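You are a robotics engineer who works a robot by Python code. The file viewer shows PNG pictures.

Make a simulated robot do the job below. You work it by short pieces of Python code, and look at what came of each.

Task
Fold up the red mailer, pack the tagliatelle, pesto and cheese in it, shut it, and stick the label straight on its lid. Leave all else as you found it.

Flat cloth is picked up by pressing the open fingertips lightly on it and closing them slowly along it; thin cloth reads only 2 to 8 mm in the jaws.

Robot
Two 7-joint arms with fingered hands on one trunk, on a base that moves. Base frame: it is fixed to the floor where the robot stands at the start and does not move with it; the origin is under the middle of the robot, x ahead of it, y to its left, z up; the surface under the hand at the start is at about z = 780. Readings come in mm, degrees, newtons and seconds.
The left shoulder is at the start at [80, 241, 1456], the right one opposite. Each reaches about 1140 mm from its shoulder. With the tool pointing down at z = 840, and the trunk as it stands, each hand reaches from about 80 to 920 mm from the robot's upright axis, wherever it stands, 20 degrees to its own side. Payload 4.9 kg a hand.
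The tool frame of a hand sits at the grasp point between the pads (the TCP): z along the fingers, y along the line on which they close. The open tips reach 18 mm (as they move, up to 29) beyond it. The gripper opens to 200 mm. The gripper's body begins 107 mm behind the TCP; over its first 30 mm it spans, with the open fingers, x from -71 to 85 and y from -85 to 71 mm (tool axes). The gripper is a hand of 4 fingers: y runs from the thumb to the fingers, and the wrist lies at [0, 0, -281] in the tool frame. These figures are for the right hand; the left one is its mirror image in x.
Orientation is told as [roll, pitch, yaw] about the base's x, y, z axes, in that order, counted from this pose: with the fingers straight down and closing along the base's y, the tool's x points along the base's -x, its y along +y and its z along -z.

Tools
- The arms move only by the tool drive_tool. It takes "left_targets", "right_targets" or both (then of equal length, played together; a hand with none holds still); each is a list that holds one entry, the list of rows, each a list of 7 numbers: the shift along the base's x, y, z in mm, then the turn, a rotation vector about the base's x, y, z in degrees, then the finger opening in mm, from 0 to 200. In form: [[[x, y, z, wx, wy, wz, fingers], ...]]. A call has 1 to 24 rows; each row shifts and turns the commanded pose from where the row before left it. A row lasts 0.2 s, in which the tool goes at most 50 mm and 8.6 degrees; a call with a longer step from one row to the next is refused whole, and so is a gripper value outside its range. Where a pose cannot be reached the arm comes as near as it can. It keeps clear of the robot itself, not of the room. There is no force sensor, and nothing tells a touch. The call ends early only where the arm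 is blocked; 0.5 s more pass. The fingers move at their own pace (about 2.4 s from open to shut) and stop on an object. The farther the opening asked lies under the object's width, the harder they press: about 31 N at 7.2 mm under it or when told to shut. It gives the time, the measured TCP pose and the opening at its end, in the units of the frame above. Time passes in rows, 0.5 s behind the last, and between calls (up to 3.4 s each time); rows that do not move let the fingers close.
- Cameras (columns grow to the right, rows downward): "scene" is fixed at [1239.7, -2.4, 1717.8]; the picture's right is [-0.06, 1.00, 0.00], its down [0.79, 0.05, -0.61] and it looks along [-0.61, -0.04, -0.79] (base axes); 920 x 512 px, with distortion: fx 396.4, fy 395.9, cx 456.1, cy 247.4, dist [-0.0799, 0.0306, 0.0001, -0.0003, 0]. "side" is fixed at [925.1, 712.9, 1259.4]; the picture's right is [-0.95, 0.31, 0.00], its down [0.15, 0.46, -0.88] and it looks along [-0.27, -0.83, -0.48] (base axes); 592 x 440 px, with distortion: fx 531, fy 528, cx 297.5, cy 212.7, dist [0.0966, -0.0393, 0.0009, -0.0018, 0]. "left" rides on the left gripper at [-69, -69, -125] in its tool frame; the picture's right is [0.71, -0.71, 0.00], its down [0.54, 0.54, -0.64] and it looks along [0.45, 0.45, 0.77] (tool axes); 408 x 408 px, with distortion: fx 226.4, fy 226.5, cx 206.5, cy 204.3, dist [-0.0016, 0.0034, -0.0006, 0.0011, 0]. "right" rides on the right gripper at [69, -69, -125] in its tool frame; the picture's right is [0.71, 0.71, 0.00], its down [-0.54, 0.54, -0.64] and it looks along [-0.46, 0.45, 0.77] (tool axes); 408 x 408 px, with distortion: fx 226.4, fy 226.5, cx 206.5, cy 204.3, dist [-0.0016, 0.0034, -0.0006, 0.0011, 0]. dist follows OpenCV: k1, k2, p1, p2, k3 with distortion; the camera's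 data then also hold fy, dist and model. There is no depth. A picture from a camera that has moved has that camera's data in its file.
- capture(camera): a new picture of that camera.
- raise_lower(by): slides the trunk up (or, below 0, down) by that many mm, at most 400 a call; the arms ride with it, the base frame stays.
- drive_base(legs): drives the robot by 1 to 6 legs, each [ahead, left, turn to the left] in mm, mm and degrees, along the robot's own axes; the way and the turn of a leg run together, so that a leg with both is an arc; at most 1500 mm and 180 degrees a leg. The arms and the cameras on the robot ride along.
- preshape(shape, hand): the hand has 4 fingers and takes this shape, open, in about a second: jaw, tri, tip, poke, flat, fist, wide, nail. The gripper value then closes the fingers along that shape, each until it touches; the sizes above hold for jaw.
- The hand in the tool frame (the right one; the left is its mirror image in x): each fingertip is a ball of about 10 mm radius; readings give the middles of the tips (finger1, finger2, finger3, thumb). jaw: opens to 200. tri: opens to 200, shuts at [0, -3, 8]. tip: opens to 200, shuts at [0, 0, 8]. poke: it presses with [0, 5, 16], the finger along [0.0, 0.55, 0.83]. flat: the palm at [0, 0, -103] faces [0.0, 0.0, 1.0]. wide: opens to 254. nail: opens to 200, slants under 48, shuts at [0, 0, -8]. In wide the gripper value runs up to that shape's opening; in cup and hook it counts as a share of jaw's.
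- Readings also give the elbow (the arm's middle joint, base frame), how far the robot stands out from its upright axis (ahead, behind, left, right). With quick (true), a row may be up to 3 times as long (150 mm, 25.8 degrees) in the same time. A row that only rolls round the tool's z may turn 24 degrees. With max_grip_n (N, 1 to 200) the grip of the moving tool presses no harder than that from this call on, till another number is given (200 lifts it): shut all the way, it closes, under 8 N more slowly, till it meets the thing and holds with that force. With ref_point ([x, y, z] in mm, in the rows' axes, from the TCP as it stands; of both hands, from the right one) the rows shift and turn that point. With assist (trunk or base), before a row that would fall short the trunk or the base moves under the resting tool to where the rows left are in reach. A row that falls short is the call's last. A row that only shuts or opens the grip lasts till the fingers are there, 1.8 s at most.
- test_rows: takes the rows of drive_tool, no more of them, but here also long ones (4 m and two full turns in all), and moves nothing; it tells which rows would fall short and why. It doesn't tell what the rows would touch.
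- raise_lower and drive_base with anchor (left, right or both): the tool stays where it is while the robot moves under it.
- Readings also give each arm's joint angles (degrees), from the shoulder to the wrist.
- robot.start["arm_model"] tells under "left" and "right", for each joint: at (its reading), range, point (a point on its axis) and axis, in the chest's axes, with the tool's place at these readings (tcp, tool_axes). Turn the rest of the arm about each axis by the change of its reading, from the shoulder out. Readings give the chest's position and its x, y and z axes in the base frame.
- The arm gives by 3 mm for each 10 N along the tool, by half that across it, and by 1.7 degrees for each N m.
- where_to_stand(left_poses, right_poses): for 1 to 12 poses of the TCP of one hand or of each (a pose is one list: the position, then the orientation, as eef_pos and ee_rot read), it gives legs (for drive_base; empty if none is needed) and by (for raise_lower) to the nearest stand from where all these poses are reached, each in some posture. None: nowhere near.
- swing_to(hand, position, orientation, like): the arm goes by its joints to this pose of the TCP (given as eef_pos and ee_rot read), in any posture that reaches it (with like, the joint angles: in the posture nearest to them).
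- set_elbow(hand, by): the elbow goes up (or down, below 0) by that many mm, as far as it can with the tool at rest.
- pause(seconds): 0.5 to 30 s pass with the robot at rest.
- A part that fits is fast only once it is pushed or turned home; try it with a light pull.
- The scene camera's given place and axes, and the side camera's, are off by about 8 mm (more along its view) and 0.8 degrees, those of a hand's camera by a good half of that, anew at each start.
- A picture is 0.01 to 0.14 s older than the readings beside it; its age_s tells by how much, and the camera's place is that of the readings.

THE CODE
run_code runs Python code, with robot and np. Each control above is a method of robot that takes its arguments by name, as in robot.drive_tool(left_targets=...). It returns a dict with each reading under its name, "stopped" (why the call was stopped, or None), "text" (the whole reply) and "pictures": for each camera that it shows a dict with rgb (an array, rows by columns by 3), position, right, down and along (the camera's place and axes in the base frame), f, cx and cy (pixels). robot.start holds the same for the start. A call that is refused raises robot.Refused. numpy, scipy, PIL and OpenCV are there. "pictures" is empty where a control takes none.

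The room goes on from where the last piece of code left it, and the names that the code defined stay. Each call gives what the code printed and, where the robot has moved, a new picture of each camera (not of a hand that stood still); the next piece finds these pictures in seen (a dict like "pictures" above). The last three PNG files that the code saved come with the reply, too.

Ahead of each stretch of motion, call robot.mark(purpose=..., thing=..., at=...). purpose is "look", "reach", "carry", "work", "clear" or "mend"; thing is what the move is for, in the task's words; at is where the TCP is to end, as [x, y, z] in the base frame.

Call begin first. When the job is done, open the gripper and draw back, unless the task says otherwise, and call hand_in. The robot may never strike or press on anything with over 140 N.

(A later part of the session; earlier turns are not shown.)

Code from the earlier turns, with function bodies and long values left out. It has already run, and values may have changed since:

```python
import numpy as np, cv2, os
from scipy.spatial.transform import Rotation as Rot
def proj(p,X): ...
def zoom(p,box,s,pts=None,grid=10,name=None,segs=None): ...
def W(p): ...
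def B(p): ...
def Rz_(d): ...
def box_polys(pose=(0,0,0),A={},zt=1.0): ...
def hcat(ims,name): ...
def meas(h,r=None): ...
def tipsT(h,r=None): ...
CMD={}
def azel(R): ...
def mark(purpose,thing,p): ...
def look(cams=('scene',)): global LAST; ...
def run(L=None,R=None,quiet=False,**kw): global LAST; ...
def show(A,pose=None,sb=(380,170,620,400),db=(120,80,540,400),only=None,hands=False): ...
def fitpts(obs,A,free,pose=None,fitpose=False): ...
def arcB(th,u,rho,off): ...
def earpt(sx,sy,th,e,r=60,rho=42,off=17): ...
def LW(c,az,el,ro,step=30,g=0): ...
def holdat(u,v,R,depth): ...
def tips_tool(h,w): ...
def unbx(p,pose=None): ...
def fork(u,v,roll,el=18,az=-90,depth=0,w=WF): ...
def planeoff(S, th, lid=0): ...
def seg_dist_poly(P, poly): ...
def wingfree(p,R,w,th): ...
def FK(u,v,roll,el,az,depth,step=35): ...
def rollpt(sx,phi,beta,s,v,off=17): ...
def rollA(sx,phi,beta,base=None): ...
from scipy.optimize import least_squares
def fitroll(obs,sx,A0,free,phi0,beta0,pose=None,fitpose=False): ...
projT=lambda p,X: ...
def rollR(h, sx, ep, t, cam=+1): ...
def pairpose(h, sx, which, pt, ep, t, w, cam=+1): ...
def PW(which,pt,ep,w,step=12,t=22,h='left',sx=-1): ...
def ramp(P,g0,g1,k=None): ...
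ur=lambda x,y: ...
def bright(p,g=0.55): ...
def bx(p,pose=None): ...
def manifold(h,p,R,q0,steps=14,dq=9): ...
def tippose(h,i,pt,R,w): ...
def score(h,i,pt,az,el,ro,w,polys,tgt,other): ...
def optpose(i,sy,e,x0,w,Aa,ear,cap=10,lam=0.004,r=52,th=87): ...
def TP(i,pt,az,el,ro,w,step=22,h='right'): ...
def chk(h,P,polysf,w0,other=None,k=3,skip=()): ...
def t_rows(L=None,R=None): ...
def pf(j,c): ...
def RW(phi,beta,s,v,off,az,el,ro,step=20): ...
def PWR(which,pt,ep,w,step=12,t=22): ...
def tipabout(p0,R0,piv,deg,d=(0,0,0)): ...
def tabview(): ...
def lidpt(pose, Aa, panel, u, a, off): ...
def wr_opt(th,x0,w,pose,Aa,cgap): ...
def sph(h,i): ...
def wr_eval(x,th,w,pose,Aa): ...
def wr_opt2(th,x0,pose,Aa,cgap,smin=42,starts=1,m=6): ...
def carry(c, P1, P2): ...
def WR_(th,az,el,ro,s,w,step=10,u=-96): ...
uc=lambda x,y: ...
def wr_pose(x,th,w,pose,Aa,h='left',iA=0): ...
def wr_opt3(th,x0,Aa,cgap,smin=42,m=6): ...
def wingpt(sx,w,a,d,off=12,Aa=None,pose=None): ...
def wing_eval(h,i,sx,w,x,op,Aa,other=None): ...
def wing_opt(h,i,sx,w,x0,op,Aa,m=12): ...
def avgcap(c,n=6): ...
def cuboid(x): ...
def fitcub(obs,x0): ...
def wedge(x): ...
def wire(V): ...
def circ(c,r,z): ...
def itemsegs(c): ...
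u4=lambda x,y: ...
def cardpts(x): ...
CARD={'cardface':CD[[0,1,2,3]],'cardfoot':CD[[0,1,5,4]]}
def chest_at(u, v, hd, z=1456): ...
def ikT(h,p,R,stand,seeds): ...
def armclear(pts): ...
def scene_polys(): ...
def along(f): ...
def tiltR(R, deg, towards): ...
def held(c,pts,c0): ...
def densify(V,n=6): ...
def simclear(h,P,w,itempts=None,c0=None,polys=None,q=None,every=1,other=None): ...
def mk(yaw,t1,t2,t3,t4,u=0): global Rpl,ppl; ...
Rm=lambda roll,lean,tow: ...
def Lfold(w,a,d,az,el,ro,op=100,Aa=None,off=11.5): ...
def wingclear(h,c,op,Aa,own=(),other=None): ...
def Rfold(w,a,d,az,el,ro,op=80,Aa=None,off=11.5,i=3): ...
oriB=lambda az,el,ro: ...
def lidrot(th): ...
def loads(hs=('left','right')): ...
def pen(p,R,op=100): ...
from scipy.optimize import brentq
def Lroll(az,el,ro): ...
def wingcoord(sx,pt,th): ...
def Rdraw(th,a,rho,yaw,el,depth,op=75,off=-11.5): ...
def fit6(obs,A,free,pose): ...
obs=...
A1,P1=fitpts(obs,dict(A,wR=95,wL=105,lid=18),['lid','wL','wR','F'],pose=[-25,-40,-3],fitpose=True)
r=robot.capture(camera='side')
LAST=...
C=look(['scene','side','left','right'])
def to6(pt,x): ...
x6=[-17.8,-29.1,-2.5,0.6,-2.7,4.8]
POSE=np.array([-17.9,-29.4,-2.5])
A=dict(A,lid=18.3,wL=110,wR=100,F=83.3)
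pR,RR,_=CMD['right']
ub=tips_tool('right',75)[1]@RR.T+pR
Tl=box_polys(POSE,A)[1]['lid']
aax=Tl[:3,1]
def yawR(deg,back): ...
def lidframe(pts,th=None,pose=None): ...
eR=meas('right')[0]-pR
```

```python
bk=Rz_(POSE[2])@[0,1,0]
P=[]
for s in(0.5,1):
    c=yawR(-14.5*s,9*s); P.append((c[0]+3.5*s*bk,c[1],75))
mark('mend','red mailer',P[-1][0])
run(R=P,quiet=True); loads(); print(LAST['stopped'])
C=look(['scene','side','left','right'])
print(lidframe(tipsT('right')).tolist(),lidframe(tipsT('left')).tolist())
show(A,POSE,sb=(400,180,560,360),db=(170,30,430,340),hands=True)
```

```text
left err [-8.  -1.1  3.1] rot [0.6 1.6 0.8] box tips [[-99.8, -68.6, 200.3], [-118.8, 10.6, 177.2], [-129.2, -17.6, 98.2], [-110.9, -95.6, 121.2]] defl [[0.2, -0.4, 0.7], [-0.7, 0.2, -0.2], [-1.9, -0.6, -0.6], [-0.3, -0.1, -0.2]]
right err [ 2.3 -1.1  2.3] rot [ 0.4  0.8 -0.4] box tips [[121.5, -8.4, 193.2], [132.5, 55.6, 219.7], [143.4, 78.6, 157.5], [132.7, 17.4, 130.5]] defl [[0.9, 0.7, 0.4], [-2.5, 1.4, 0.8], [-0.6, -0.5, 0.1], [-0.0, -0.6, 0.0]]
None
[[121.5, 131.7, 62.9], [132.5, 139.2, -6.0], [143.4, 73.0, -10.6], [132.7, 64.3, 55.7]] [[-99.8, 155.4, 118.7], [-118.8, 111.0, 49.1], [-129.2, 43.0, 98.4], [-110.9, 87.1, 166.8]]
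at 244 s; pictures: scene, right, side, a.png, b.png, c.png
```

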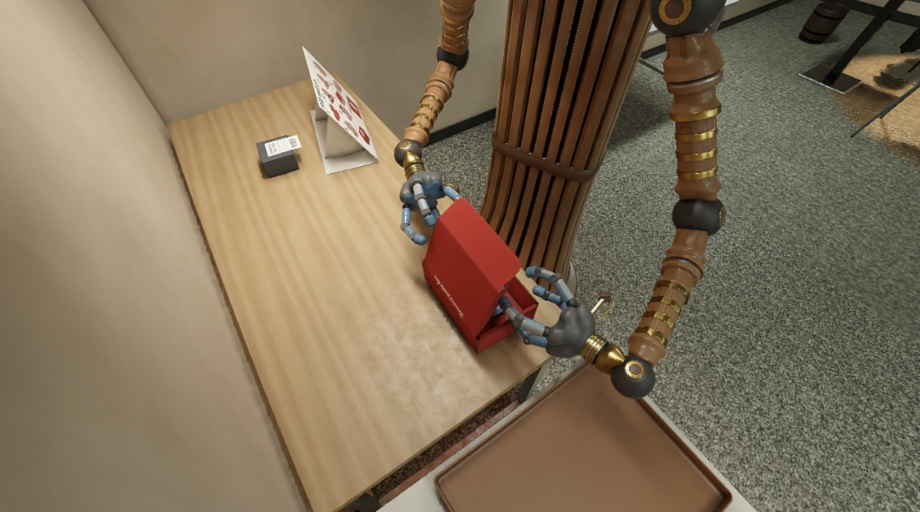

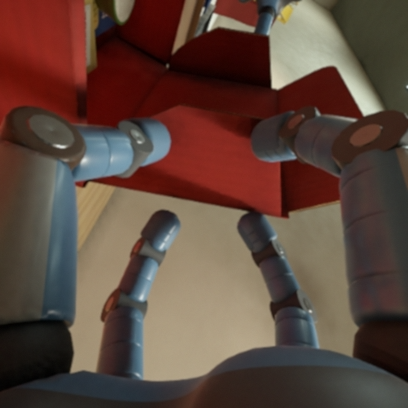

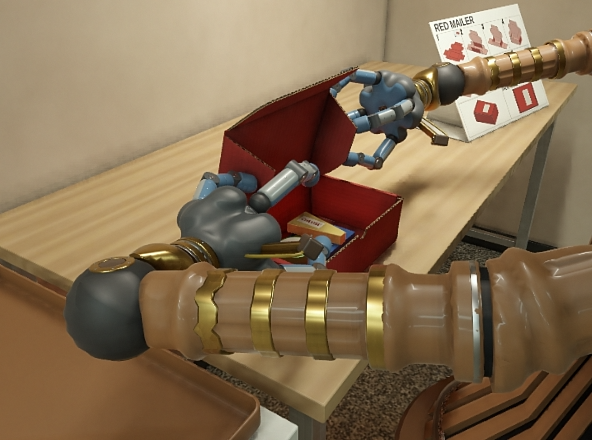

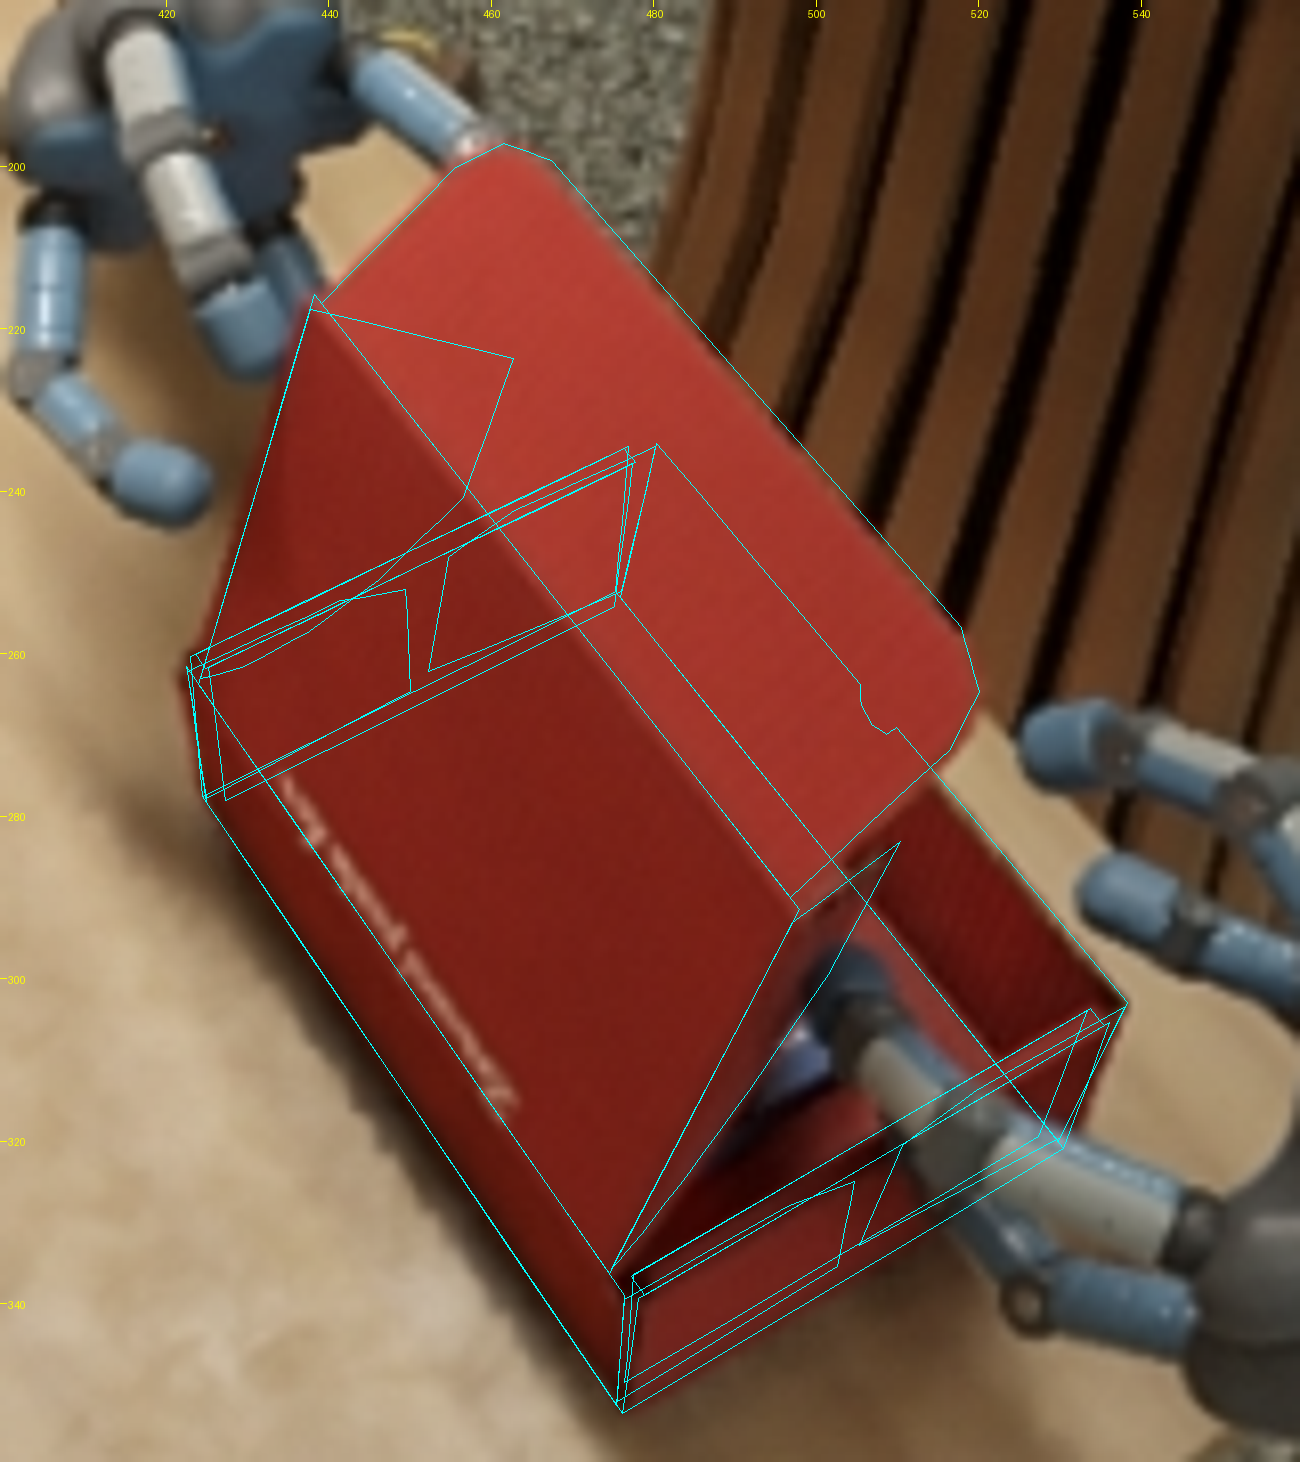

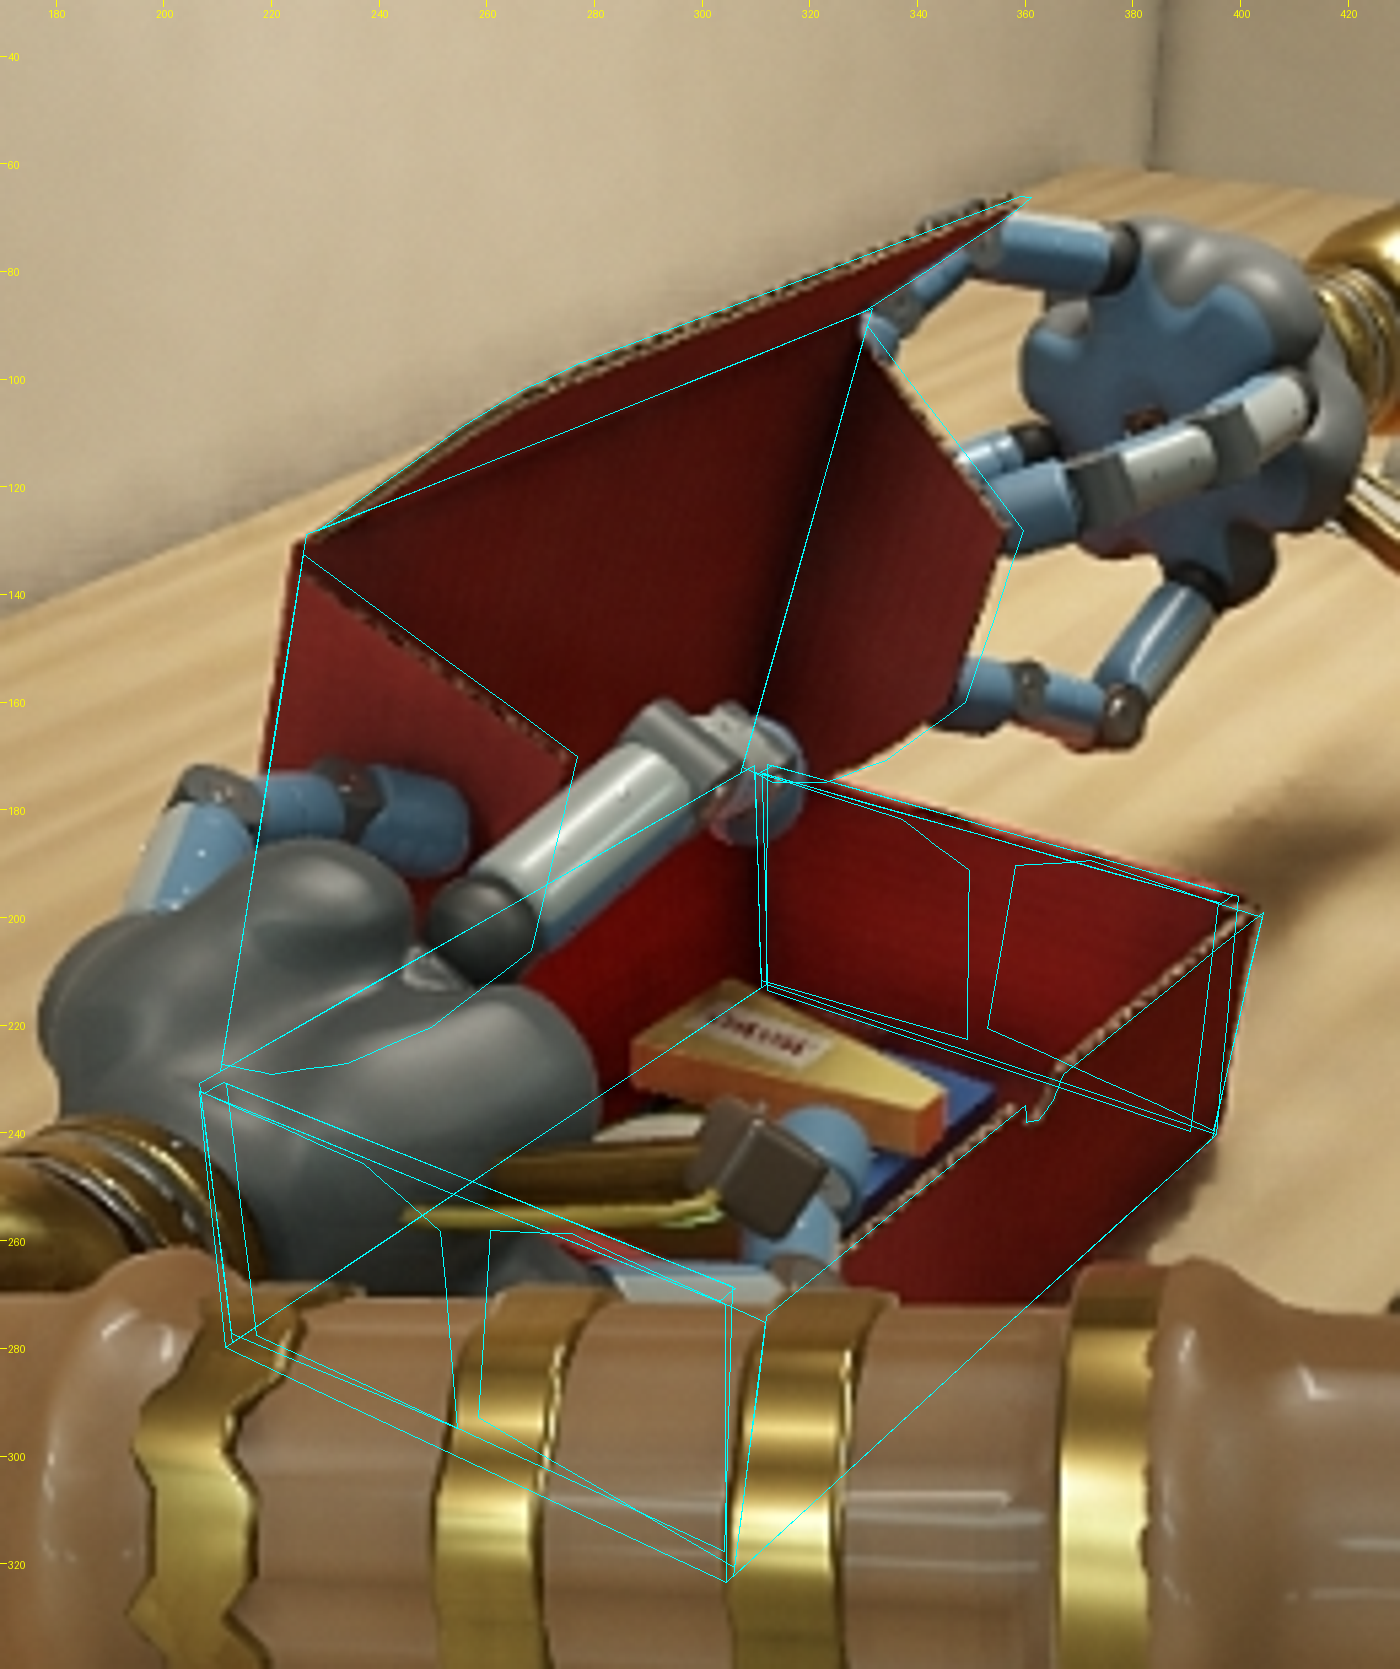

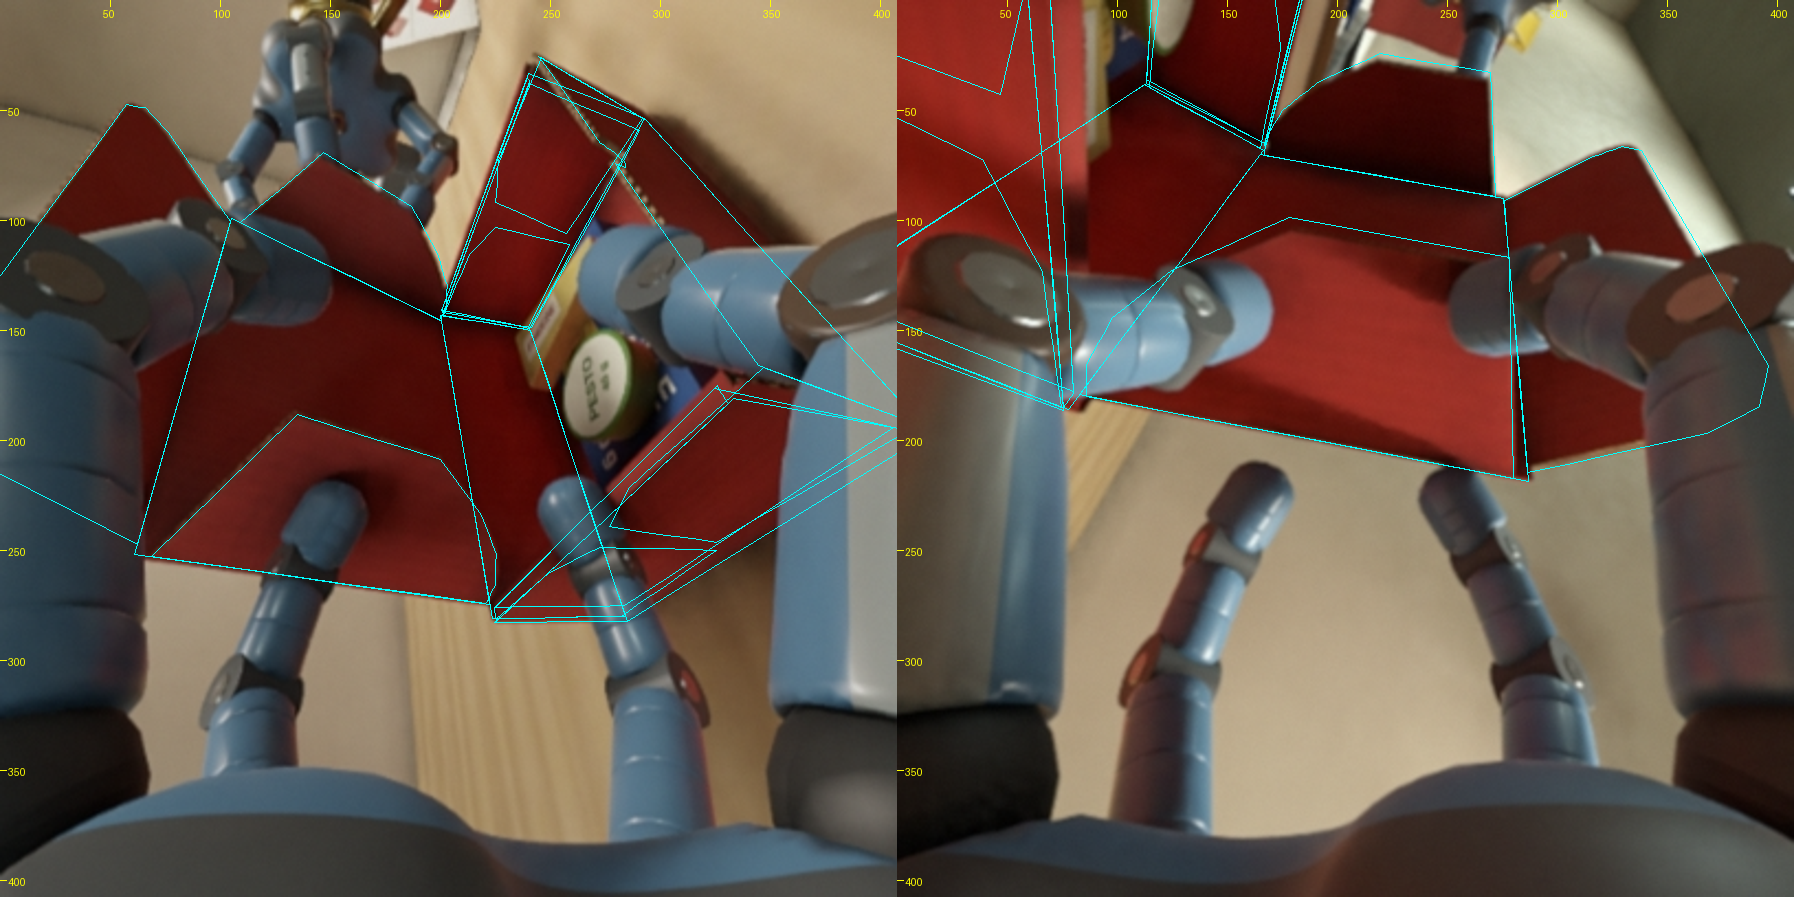

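```python
A=dict(A,wR=98)
pm,Rm_=meas('left'); x0=azel(Rm_)+[POSE[2],0,0]; print(x0)
tb0=unbx(tips_tool('left',100)[2]@Rm_.T+pm); print('rigid bottom',tb0)
pen0=pen(pm,Rm_); print('pen0',pen0,'now',wingcoord(-1,tipsT('left')[1],18.3))
LR=[]
for th,wl,ro in [(24,109,-56),(30,108,-52),(35,108,-49),(39,108,-46.5)]:
    az=x0[0]
    g=lambda el: wingcoord(-1,(lambda p,R,z: tips_tool('left',100)[1]@R.T+p)(*Lroll(az,el,ro)),th)[2]-wl
    el=brentq(g,-8,32); p,R,z=Lroll(az,el,ro); LR.append((p,R,100))
    tp=tips_tool('left',100)@R.T+p
    print(th,'el',round(el,1),'z',round(z,1),'a,d,w',wingcoord(-1,tp[1],th),unbx(tp).round().tolist(),wingclear('left',(p,R),100,dict(A,lid=th,wL=wl))[2:])
dp=CMD['left'][0]-pm; dR=CMD['left'][1]@Rm_.T
LRc=[(p+dp,dR@R,100) for p,R,_ in LR]
def aboutlid(c,dth):
    H=lidpt(POSE,A,'lid',0,0,0); Q=lidrot(dth); return (H+Q@(c[0]-H),Q@c[1],c[2])
RD=[aboutlid(CMD['right'],th-18.3) for th in(24,30,35,39)]
for c,th in zip(RD,(24,30,35,39)): print(th,unbx(tips_tool('right',75)@c[1].T+c[0]).round().tolist(),[x for x in wingclear('right',c,75,dict(A,lid=th)) if x[0][:2]!='wR'])
simclear('right',RD,75,polys=CARD)
t_rows(L=LRc,R=RD)
```

```text
[ 80.2  10.5 -61.9]
rigid bottom [-129.06  -16.13   96.68]
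pen0 0.24051428065351566 now [111.   47.8 106.1]
24 el 10.2 z 96.5 a,d,w [120.   44.7 109. ] [[-100.0, -80.0, 194.0], [-117.0, 1.0, 178.0], [-129.0, -17.0, 97.0], [-112.0, -99.0, 112.0]] [('wL1', 0), ('iL2', 1), ('F3', 17), ('bL3', 22)]
30 el 7.3 z 96.6 a,d,w [129.   37.1 108. ] [[-105.0, -89.0, 190.0], [-120.0, -6.0, 180.0], [-129.0, -18.0, 97.0], [-114.0, -101.0, 107.0]] [('wL1', 0), ('iL2', 1), ('F3', 12), ('bL3', 18)]
35 el 5.2 z 96.7 a,d,w [135.6  29.4 108. ] [[-108.0, -95.0, 187.0], [-123.0, -11.0, 181.0], [-129.0, -18.0, 97.0], [-114.0, -102.0, 103.0]] [('wL1', 0), ('iL2', 1), ('F3', 8), ('bL3', 16)]
39 el 3.5 z 96.8 a,d,w [140.5  22.9 108. ] [[-110.0, -99.0, 184.0], [-125.0, -16.0, 181.0], [-130.0, -19.0, 97.0], [-115.0, -103.0, 99.0]] [('wL1', 0), ('iL2', 2), ('F3', 5), ('lid1', 13)]
24 [[120.0, -17.0, 180.0], [130.0, 41.0, 213.0], [141.0, 72.0, 154.0], [131.0, 14.0, 122.0]] [('lid1', -2), ('lid2', 11)]
30 [[120.0, -26.0, 168.0], [130.0, 28.0, 207.0], [141.0, 65.0, 152.0], [131.0, 11.0, 114.0]] [('lid1', -2), ('lid2', 11)]
35 [[120.0, -33.0, 158.0], [130.0, 17.0, 201.0], [141.0, 59.0, 150.0], [131.0, 9.0, 107.0]] [('lid1', -2), ('bR3', 6), ('R3', 6)]
39 [[120.0, -38.0, 149.0], [130.0, 9.0, 196.0], [141.0, 55.0, 148.0], [131.0, 7.0, 101.0]] [('lid1', -2), ('R3', 1), ('bR3', 1), ('iR3', 6)]
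0 [121, -10, 168] [('table', 85), ('card', 215)] item  arm (208, 'cardface') [-29, -40, 18, 117, 108, -37, -86] 0 [631, -399, 307]
1 [121, -18, 161] [('table', 75), ('card', 210)] item  arm (210, 'cardface') [-25, -40, 15, 116, 111, -39, -96] 0 [619, -413, 306]
2 [121, -24, 154] [('table', 67), ('card', 205)] item  arm (211, 'cardface') [-22, -40, 13, 114, 112, -41, -104] 0 [608, -423, 305]
3 [120, -29, 149] [('table', 55), ('card', 201)] item  arm (211, 'cardface') [-19, -39, 12, 113, 113, -43, -110] 0 [599, -430, 303]
4 rows: every row is in reach
at 244 s; pictures: scene, side
```

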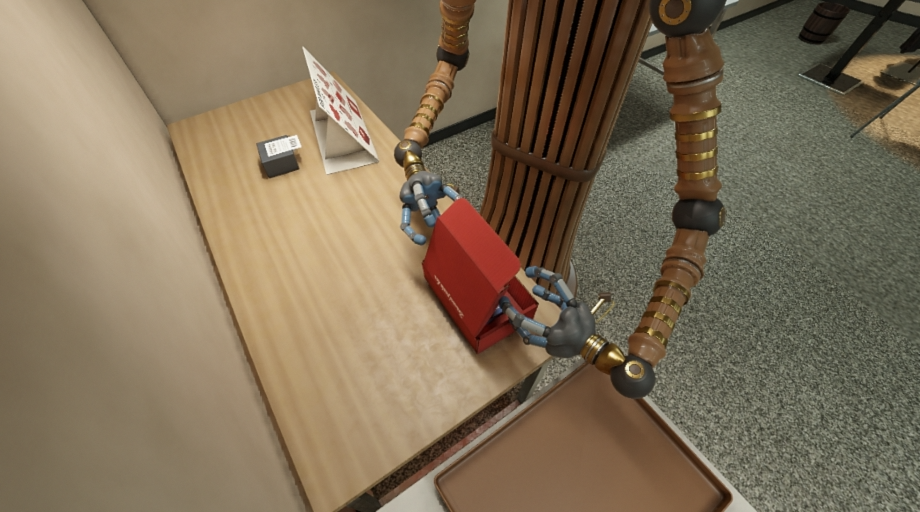

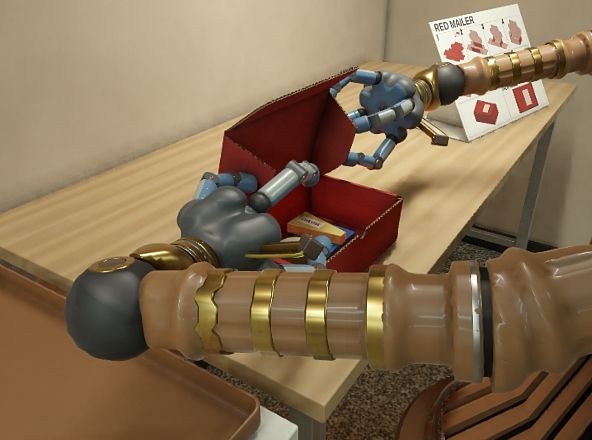

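```python
LR=[]
for th,wl,ro in [(24,106,-56),(30,105,-52),(35,105,-49),(39,105,-46.5)]:
    g=lambda el: wingcoord(-1,(lambda p,R,z: tips_tool('left',100)[1]@R.T+p)(*Lroll(x0[0],el,ro)),th)[2]-wl
    el=brentq(g,-8,32); p,R,z=Lroll(x0[0],el,ro); LR.append((p,R,100)); print(round(el,1),end=' ')
LRc=[(p+dp,dR@R,100) for p,R,_ in LR]
def abouttips(h,c,i,j,deg):
    tp=tips_tool(h,c[2])@c[1].T+c[0]; ax=(tp[j]-tp[i])/np.linalg.norm(tp[j]-tp[i]); Q=Rot.from_rotvec(np.radians(deg)*ax).as_matrix()
    return (tp[i]+Q@(c[0]-tp[i]),Q@c[1],c[2])
RD=[abouttips('right',aboutlid(CMD['right'],th-18.3),1,0,dg) for th,dg in((24,3),(30,6),(35,9),(39,12))]
for c,th in zip(RD,(24,30,35,39)): print(th,unbx(tips_tool('right',75)@c[1].T+c[0]).round().tolist(),[x for x in wingclear('right',c,75,dict(A,lid=th)) if x[0][:2]!='wR'],azel(c[1]))
if unbx(tips_tool('right',75)[3]@RD[-1][1].T+RD[-1][0])[0]>138:
    mark('work','red mailer',RD[-1][0])
    run(L=LRc,R=RD,quiet=True); loads(); print(LAST['stopped'])
    C=look(['scene','side','left','right'])
    A=dict(A,lid=39)
    print(lidframe(tipsT('right')).tolist(),lidframe(tipsT('left')).tolist())
    show(A,POSE,sb=(400,180,560,360),db=(170,30,430,340),hands=True)
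```

```text
8.6 6.0 4.2 2.7 24 [[120.0, -17.0, 180.0], [130.0, 41.0, 213.0], [144.0, 71.0, 155.0], [135.0, 13.0, 122.0]] [('lid1', -2), ('lid2', 14)] [-73.9   7.1  15.6]
30 [[120.0, -26.0, 168.0], [130.0, 28.0, 207.0], [148.0, 63.0, 153.0], [138.0, 9.0, 114.0]] [('lid1', -2), ('lid2', 17)] [-71.5   8.1   9.5]
35 [[120.0, -33.0, 158.0], [130.0, 17.0, 201.0], [151.0, 56.0, 151.0], [141.0, 6.0, 108.0]] [('lid1', -2), ('R3', 13), ('bR3', 13)] [-68.9   9.    4.4]
39 [[120.0, -38.0, 149.0], [130.0, 9.0, 196.0], [154.0, 50.0, 149.0], [145.0, 3.0, 102.0]] [('lid1', -2), ('R3', 10), ('bR3', 10), ('iR3', 15)] [-66.2   9.8   0.2]
left err [-6.5 -2.8  3.6] rot [1.1 0.6 0.7] box tips [[-110.1, -101.7, 183.8], [-124.8, -19.3, 180.4], [-126.1, -17.4, 98.6], [-113.1, -104.0, 99.6]] defl [[0.2, -0.4, 0.7], [0.7, -2.4, 0.3], [1.0, 2.4, 1.7], [-0.3, -0.1, -0.2]]
right err [ 2.  -2.   4.3] rot [ 0.2  0.8 -0.5] box tips [[122.4, -39.8, 153.4], [134.4, 9.5, 197.8], [157.0, 49.0, 152.6], [146.0, 1.2, 105.9]] defl [[-0.3, -0.5, -0.8], [-2.7, -2.7, -0.7], [-0.6, -0.5, 0.1], [0.0, -0.6, 0.0]]
None
[[122.4, 132.5, 61.3], [134.4, 138.3, -4.8], [157.0, 78.5, -9.1], [146.0, 69.9, 57.1]] [[-110.1, 194.0, 92.5], [-124.8, 141.7, 28.7], [-126.1, 75.3, 76.4], [-113.1, 128.2, 145.0]]
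at 245 s; pictures: scene, right, left, side, a.png, b.png, c.png
```

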